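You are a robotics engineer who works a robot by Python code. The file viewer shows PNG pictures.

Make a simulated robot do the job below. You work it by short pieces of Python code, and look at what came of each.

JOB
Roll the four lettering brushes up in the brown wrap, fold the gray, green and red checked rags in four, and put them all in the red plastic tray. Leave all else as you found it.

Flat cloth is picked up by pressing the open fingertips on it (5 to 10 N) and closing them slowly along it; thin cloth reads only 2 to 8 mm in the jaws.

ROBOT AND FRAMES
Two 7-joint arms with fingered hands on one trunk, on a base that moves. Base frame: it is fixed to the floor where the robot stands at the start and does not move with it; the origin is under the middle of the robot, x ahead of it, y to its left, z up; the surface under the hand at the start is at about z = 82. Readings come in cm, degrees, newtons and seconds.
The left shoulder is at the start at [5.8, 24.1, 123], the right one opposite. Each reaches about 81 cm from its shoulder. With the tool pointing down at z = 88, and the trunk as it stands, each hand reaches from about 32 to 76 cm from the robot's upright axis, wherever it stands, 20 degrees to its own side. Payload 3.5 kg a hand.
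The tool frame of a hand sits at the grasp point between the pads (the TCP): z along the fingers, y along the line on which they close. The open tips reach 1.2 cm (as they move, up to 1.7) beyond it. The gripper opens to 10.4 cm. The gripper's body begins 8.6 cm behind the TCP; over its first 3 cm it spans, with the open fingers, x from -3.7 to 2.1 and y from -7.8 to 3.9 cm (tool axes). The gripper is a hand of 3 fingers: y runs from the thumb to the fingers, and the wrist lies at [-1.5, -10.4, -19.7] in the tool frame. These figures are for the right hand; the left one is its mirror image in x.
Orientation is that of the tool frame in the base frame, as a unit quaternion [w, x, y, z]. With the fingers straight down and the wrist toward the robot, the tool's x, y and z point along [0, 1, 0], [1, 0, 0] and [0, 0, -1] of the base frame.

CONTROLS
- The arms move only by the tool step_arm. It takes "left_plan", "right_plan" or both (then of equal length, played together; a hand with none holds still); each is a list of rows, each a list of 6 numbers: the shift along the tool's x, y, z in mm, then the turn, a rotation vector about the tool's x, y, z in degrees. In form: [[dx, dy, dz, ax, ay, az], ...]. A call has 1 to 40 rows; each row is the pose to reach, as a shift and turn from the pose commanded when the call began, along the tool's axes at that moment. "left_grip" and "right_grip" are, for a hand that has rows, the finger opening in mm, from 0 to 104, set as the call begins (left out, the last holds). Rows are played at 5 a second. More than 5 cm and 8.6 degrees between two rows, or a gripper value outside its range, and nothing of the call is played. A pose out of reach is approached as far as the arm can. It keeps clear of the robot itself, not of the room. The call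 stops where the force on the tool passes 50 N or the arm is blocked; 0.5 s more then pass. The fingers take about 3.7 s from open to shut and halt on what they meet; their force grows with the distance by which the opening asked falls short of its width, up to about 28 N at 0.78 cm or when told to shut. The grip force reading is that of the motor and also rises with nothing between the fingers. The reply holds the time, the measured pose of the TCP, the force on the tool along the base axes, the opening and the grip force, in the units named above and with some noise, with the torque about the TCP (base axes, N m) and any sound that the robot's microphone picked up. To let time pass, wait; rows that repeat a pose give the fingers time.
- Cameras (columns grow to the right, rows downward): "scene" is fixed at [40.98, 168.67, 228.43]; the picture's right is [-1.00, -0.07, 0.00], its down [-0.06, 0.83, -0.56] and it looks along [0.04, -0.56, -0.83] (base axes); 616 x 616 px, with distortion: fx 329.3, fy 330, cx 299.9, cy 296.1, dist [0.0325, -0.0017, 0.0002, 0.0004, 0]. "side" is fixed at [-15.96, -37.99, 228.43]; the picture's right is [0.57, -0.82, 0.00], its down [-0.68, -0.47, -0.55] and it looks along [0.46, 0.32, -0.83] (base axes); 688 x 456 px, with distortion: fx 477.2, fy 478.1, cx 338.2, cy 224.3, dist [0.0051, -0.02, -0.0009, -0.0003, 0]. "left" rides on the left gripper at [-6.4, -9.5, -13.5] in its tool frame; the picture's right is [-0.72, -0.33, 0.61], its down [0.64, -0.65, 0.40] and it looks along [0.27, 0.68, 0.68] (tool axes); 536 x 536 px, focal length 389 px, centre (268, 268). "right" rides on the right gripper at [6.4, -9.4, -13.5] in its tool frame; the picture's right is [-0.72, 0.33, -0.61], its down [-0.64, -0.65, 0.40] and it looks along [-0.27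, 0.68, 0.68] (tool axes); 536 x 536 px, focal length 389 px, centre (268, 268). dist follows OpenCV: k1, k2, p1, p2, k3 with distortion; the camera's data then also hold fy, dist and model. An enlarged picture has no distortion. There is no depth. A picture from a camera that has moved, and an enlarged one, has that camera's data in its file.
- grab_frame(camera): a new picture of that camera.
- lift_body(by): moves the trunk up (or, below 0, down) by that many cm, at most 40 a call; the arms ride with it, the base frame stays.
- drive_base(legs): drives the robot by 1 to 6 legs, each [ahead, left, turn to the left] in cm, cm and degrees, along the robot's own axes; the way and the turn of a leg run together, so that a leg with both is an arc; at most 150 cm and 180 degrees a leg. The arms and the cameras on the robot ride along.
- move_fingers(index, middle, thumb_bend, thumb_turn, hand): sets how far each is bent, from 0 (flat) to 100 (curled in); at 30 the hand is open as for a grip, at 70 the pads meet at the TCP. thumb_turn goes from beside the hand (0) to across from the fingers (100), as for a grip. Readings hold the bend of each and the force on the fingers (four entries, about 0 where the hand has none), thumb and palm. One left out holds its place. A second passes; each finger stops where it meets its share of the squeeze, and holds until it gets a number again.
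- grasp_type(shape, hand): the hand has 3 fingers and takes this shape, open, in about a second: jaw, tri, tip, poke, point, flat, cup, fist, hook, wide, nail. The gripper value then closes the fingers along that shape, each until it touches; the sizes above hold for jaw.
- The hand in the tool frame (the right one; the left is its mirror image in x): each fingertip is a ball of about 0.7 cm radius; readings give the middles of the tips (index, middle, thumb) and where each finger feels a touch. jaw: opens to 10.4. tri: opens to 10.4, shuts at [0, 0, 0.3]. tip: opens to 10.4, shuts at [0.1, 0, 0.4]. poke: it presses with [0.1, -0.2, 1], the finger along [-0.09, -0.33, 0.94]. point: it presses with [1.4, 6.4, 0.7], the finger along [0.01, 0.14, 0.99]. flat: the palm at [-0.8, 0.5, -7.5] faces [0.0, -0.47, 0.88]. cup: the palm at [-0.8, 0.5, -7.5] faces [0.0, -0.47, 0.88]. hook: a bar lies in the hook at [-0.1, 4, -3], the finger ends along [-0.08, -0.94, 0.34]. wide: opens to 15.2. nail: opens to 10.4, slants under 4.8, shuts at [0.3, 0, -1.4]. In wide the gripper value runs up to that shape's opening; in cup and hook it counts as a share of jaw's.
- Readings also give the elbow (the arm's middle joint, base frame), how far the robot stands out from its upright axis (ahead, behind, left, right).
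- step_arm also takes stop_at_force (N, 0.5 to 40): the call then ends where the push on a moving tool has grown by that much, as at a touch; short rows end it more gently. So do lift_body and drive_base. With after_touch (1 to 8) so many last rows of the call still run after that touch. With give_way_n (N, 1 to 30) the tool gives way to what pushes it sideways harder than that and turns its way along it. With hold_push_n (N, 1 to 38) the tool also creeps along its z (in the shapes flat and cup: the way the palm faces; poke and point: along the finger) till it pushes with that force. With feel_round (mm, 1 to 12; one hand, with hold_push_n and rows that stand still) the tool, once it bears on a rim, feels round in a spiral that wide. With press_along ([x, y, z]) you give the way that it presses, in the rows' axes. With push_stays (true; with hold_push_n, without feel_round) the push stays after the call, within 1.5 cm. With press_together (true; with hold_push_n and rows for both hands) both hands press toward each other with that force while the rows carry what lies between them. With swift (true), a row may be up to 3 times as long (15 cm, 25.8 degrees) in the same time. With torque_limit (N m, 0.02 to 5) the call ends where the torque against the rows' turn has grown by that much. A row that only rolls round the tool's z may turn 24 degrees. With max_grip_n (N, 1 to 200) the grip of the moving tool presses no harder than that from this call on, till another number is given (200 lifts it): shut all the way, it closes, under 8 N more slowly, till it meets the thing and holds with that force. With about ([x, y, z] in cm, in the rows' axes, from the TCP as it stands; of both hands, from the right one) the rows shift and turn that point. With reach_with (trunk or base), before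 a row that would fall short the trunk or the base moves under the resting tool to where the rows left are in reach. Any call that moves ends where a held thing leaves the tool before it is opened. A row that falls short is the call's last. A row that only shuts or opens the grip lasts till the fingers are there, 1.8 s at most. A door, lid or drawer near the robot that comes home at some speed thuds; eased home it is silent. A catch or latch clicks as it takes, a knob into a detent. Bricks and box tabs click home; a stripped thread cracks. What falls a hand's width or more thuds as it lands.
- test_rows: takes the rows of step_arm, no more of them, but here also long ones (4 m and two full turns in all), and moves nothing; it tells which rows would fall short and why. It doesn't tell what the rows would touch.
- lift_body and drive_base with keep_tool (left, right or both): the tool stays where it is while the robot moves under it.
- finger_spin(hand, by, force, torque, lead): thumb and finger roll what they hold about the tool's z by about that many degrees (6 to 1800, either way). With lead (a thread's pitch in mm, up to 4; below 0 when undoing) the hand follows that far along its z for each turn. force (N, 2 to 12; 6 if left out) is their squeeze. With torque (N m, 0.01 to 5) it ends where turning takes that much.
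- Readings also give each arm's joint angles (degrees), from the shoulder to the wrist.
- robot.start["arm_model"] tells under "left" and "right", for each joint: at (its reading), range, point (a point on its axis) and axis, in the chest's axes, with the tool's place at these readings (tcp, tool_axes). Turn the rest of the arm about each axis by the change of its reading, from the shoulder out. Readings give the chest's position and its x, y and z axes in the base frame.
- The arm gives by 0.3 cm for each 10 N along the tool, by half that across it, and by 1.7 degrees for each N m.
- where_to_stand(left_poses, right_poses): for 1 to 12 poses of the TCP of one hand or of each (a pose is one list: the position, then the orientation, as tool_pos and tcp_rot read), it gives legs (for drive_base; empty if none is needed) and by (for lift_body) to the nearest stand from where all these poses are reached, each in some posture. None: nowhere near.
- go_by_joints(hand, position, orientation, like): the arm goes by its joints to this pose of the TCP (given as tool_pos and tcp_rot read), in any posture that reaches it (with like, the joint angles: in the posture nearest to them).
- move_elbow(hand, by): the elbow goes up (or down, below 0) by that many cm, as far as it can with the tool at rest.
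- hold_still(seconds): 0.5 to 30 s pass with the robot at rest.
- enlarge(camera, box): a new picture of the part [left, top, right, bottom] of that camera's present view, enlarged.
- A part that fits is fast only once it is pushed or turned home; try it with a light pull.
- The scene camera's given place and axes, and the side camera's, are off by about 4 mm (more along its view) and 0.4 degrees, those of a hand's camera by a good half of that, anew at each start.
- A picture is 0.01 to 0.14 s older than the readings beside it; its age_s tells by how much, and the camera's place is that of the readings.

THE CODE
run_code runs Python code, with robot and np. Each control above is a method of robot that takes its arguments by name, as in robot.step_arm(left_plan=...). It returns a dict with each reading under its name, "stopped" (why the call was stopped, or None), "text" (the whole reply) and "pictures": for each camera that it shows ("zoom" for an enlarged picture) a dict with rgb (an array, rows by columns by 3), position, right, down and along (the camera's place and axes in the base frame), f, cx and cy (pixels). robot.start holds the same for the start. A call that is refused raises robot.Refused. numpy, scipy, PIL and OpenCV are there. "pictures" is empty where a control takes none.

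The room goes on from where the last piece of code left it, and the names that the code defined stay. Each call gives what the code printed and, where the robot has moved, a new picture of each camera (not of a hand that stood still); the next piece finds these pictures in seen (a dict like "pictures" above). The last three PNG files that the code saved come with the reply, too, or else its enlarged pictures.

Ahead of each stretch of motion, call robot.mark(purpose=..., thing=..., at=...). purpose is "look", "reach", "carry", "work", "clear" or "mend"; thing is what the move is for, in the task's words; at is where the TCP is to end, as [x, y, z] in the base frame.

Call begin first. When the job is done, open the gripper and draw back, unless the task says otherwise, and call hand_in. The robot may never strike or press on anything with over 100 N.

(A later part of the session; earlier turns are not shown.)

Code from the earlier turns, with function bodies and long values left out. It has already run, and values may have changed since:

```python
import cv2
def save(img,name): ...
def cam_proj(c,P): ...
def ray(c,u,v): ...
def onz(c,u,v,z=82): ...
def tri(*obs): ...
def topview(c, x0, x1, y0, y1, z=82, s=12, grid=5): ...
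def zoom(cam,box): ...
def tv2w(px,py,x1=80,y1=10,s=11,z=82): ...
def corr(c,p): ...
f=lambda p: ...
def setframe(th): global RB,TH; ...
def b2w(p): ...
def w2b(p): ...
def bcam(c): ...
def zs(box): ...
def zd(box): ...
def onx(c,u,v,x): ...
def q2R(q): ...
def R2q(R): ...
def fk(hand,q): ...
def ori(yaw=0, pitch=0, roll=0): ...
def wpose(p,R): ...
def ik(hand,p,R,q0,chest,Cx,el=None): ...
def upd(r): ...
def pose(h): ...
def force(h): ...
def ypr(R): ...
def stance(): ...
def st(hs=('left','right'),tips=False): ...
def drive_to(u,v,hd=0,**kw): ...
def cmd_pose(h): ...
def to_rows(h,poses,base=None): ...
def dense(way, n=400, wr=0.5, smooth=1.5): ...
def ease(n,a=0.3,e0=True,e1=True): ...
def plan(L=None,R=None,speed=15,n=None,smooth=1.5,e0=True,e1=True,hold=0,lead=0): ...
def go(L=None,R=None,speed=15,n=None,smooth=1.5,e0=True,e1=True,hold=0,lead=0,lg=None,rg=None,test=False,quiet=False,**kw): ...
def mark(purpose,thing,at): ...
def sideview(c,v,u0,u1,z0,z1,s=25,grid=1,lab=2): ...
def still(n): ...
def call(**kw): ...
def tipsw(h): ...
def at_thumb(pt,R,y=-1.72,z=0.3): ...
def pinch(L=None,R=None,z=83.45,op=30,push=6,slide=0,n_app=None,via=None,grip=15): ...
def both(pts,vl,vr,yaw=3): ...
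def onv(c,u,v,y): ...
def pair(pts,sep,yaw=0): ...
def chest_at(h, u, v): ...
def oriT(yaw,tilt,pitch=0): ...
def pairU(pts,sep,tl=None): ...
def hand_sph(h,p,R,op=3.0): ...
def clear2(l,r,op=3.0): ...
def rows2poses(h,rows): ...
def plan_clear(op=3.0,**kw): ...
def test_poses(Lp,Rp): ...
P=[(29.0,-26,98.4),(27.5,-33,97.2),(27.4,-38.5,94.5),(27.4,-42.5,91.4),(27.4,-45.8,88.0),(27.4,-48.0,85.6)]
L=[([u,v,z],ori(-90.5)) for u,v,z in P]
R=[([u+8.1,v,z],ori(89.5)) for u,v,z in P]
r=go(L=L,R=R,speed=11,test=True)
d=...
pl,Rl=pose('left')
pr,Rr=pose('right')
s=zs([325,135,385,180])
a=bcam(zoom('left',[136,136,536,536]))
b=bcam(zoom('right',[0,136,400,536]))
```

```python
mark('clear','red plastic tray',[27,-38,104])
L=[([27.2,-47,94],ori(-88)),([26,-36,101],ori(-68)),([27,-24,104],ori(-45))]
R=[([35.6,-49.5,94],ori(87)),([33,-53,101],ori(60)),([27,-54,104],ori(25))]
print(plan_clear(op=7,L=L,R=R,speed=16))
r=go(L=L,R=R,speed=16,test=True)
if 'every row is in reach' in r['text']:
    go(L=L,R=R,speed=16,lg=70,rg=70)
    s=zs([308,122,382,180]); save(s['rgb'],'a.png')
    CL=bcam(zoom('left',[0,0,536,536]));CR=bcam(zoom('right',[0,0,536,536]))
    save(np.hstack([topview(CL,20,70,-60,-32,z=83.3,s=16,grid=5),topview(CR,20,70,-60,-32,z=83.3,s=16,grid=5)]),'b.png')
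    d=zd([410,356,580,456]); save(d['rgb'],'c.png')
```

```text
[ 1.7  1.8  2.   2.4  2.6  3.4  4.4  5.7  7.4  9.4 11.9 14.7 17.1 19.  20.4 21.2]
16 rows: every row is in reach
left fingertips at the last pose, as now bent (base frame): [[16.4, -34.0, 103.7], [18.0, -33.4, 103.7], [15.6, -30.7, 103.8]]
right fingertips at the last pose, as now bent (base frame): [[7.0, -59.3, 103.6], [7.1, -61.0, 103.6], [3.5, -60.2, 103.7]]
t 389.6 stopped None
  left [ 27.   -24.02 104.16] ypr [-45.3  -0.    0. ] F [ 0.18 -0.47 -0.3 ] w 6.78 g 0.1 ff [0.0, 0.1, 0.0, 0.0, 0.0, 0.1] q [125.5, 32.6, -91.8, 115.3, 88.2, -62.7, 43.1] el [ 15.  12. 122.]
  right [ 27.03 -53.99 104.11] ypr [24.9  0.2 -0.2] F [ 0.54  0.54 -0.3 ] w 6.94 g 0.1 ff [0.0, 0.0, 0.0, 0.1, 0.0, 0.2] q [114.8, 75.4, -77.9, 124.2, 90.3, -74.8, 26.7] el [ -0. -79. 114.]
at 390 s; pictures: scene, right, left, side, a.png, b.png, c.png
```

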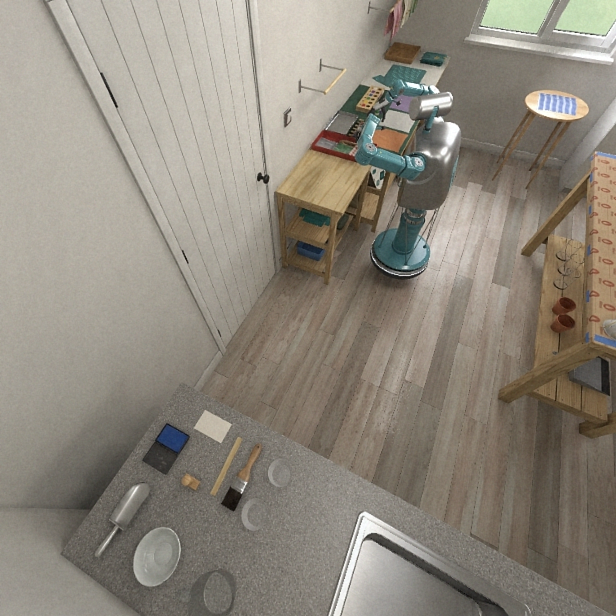

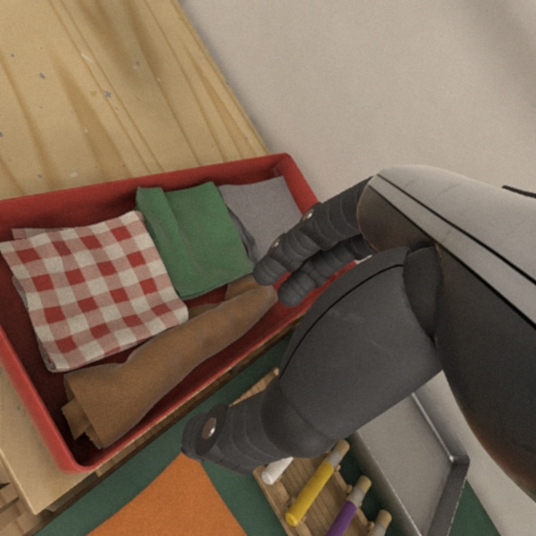

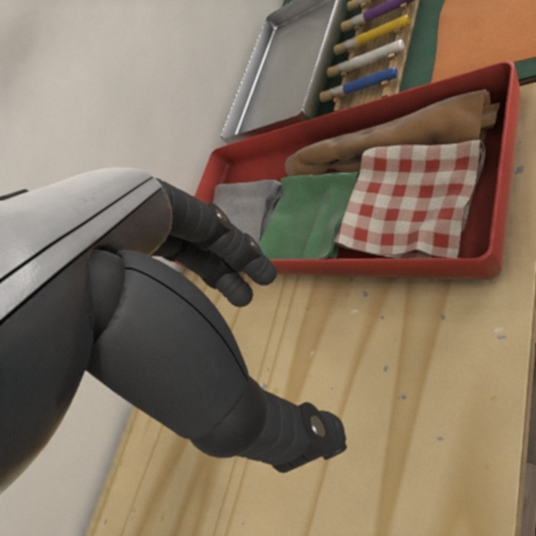

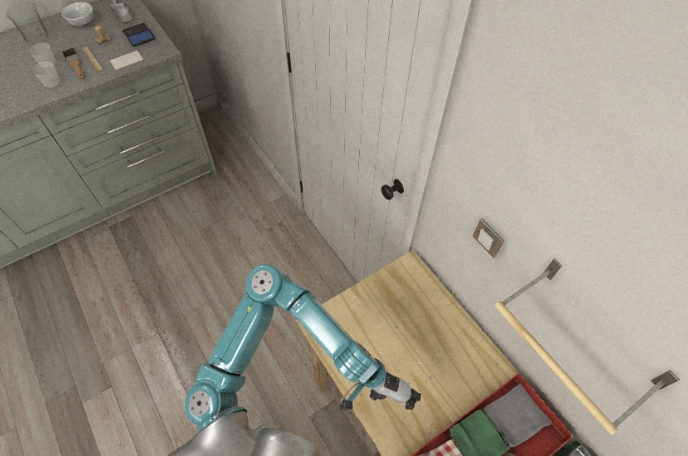

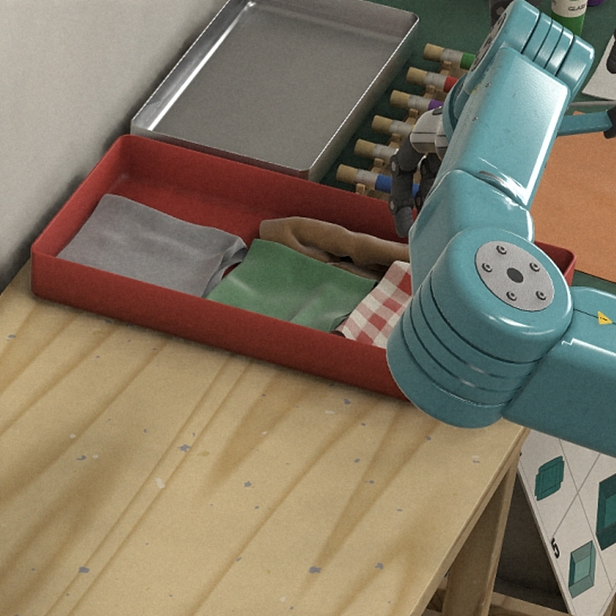

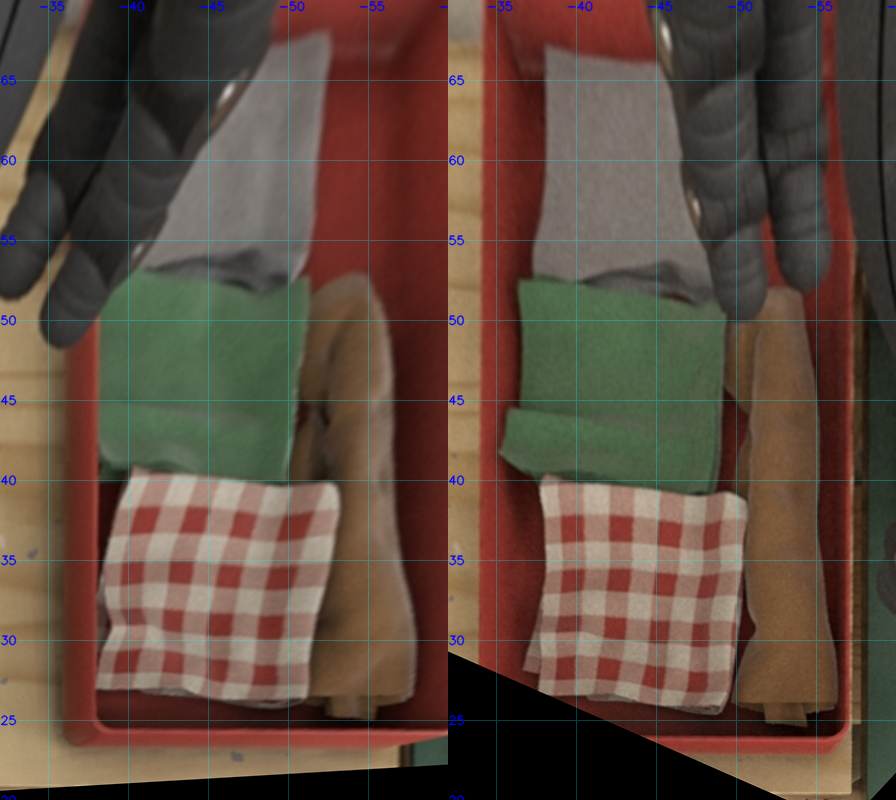

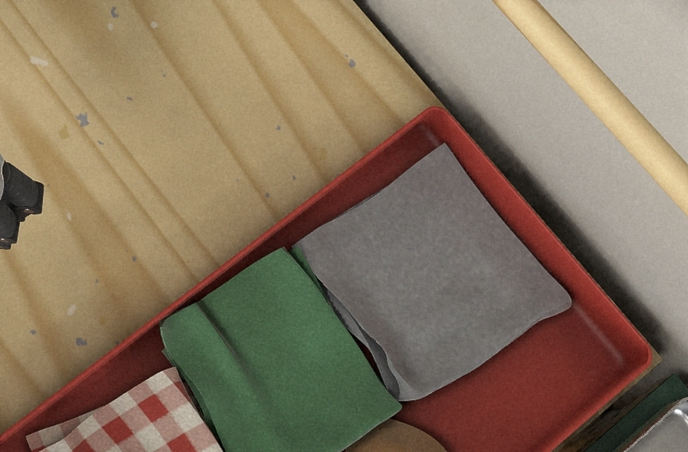

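```python
a=bcam(zoom('right',[0,150,320,470])); b=bcam(zoom('left',[230,50,520,340]))
save(np.hstack([a['rgb'],b['rgb']]),'a.png')
s0=robot.start['pictures']['scene']['rgb']; s1=robot.grab_frame(camera='scene')['pictures']['scene']['rgb']
crop=lambda im: cv2.resize(np.ascontiguousarray(im[20:300,260:480]),None,fx=2.8,fy=2.8,interpolation=cv2.INTER_CUBIC)
save(np.hstack([crop(s0),crop(s1)]),'b.png')
a=bcam(zoom('right',[110,160,230,280])); b=bcam(zoom('left',[270,100,400,230]))
save(np.clip(np.hstack([a['rgb'],b['rgb']])*1.3,0,255).astype(np.uint8),'c.png')
```

```text
at 390 s; pictures: a.png, b.png, c.png
```

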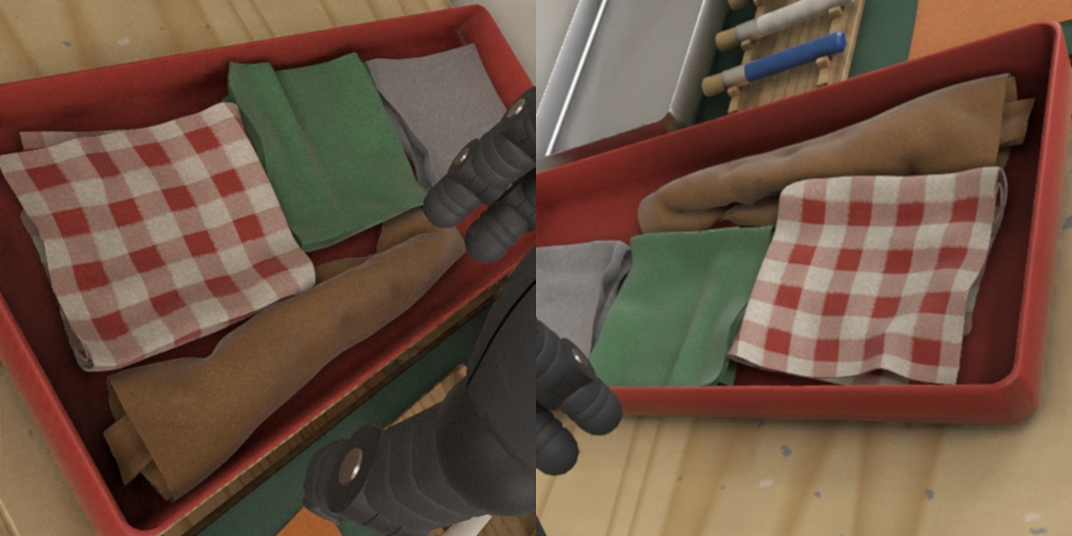

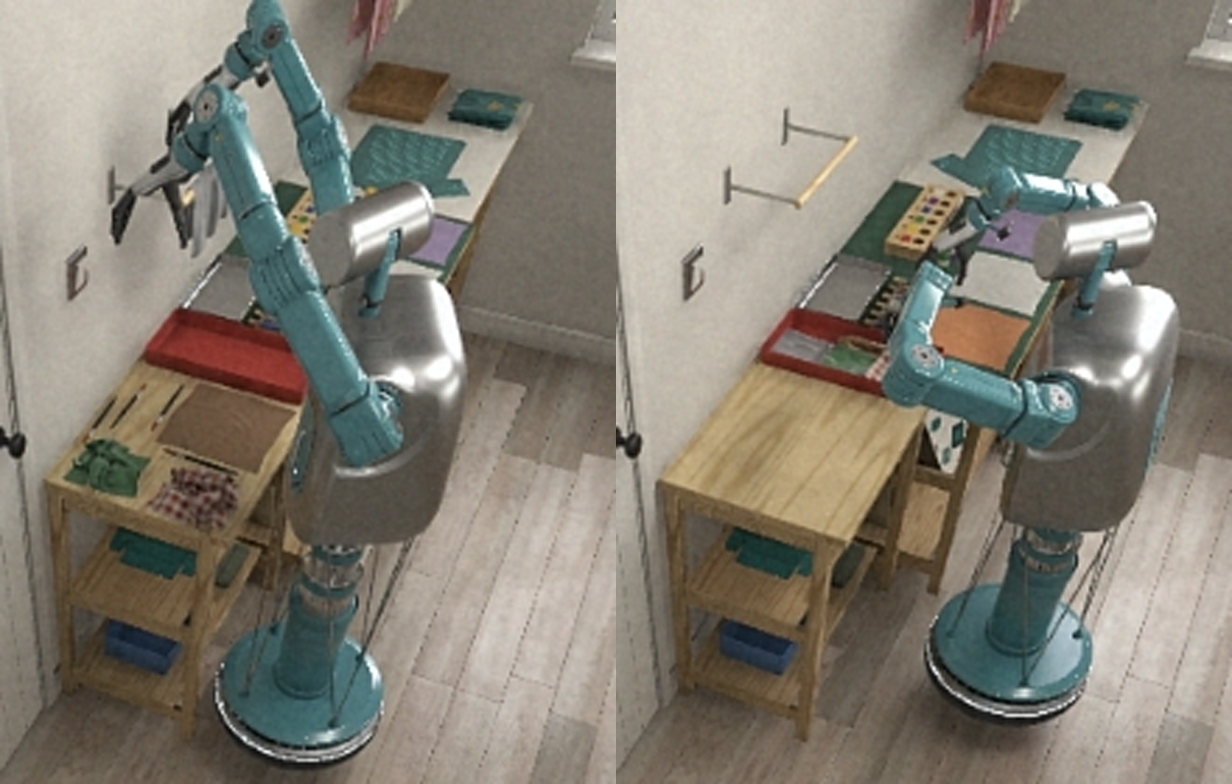

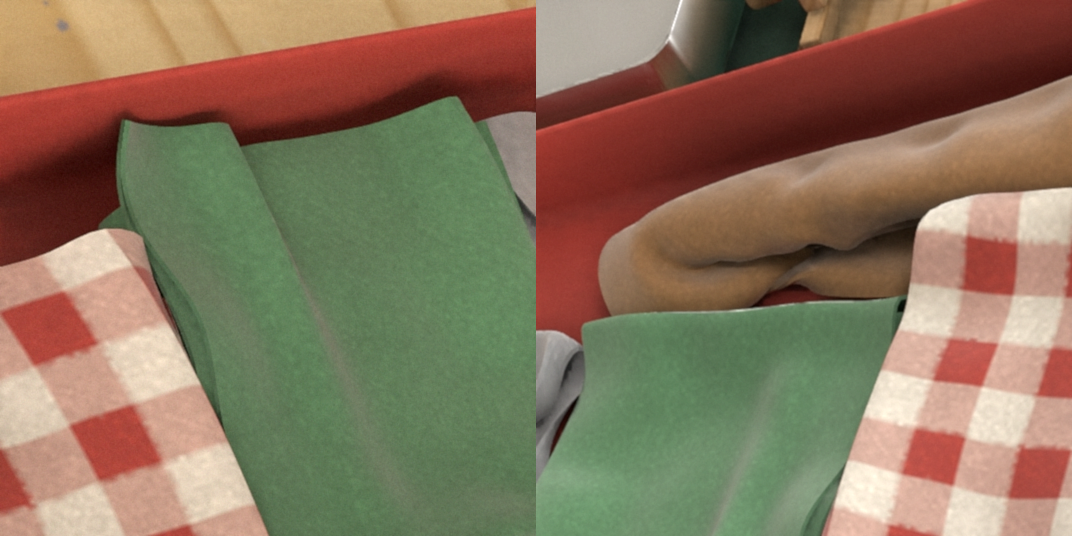

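Request:
hand_in()

```text
Handed in.
```

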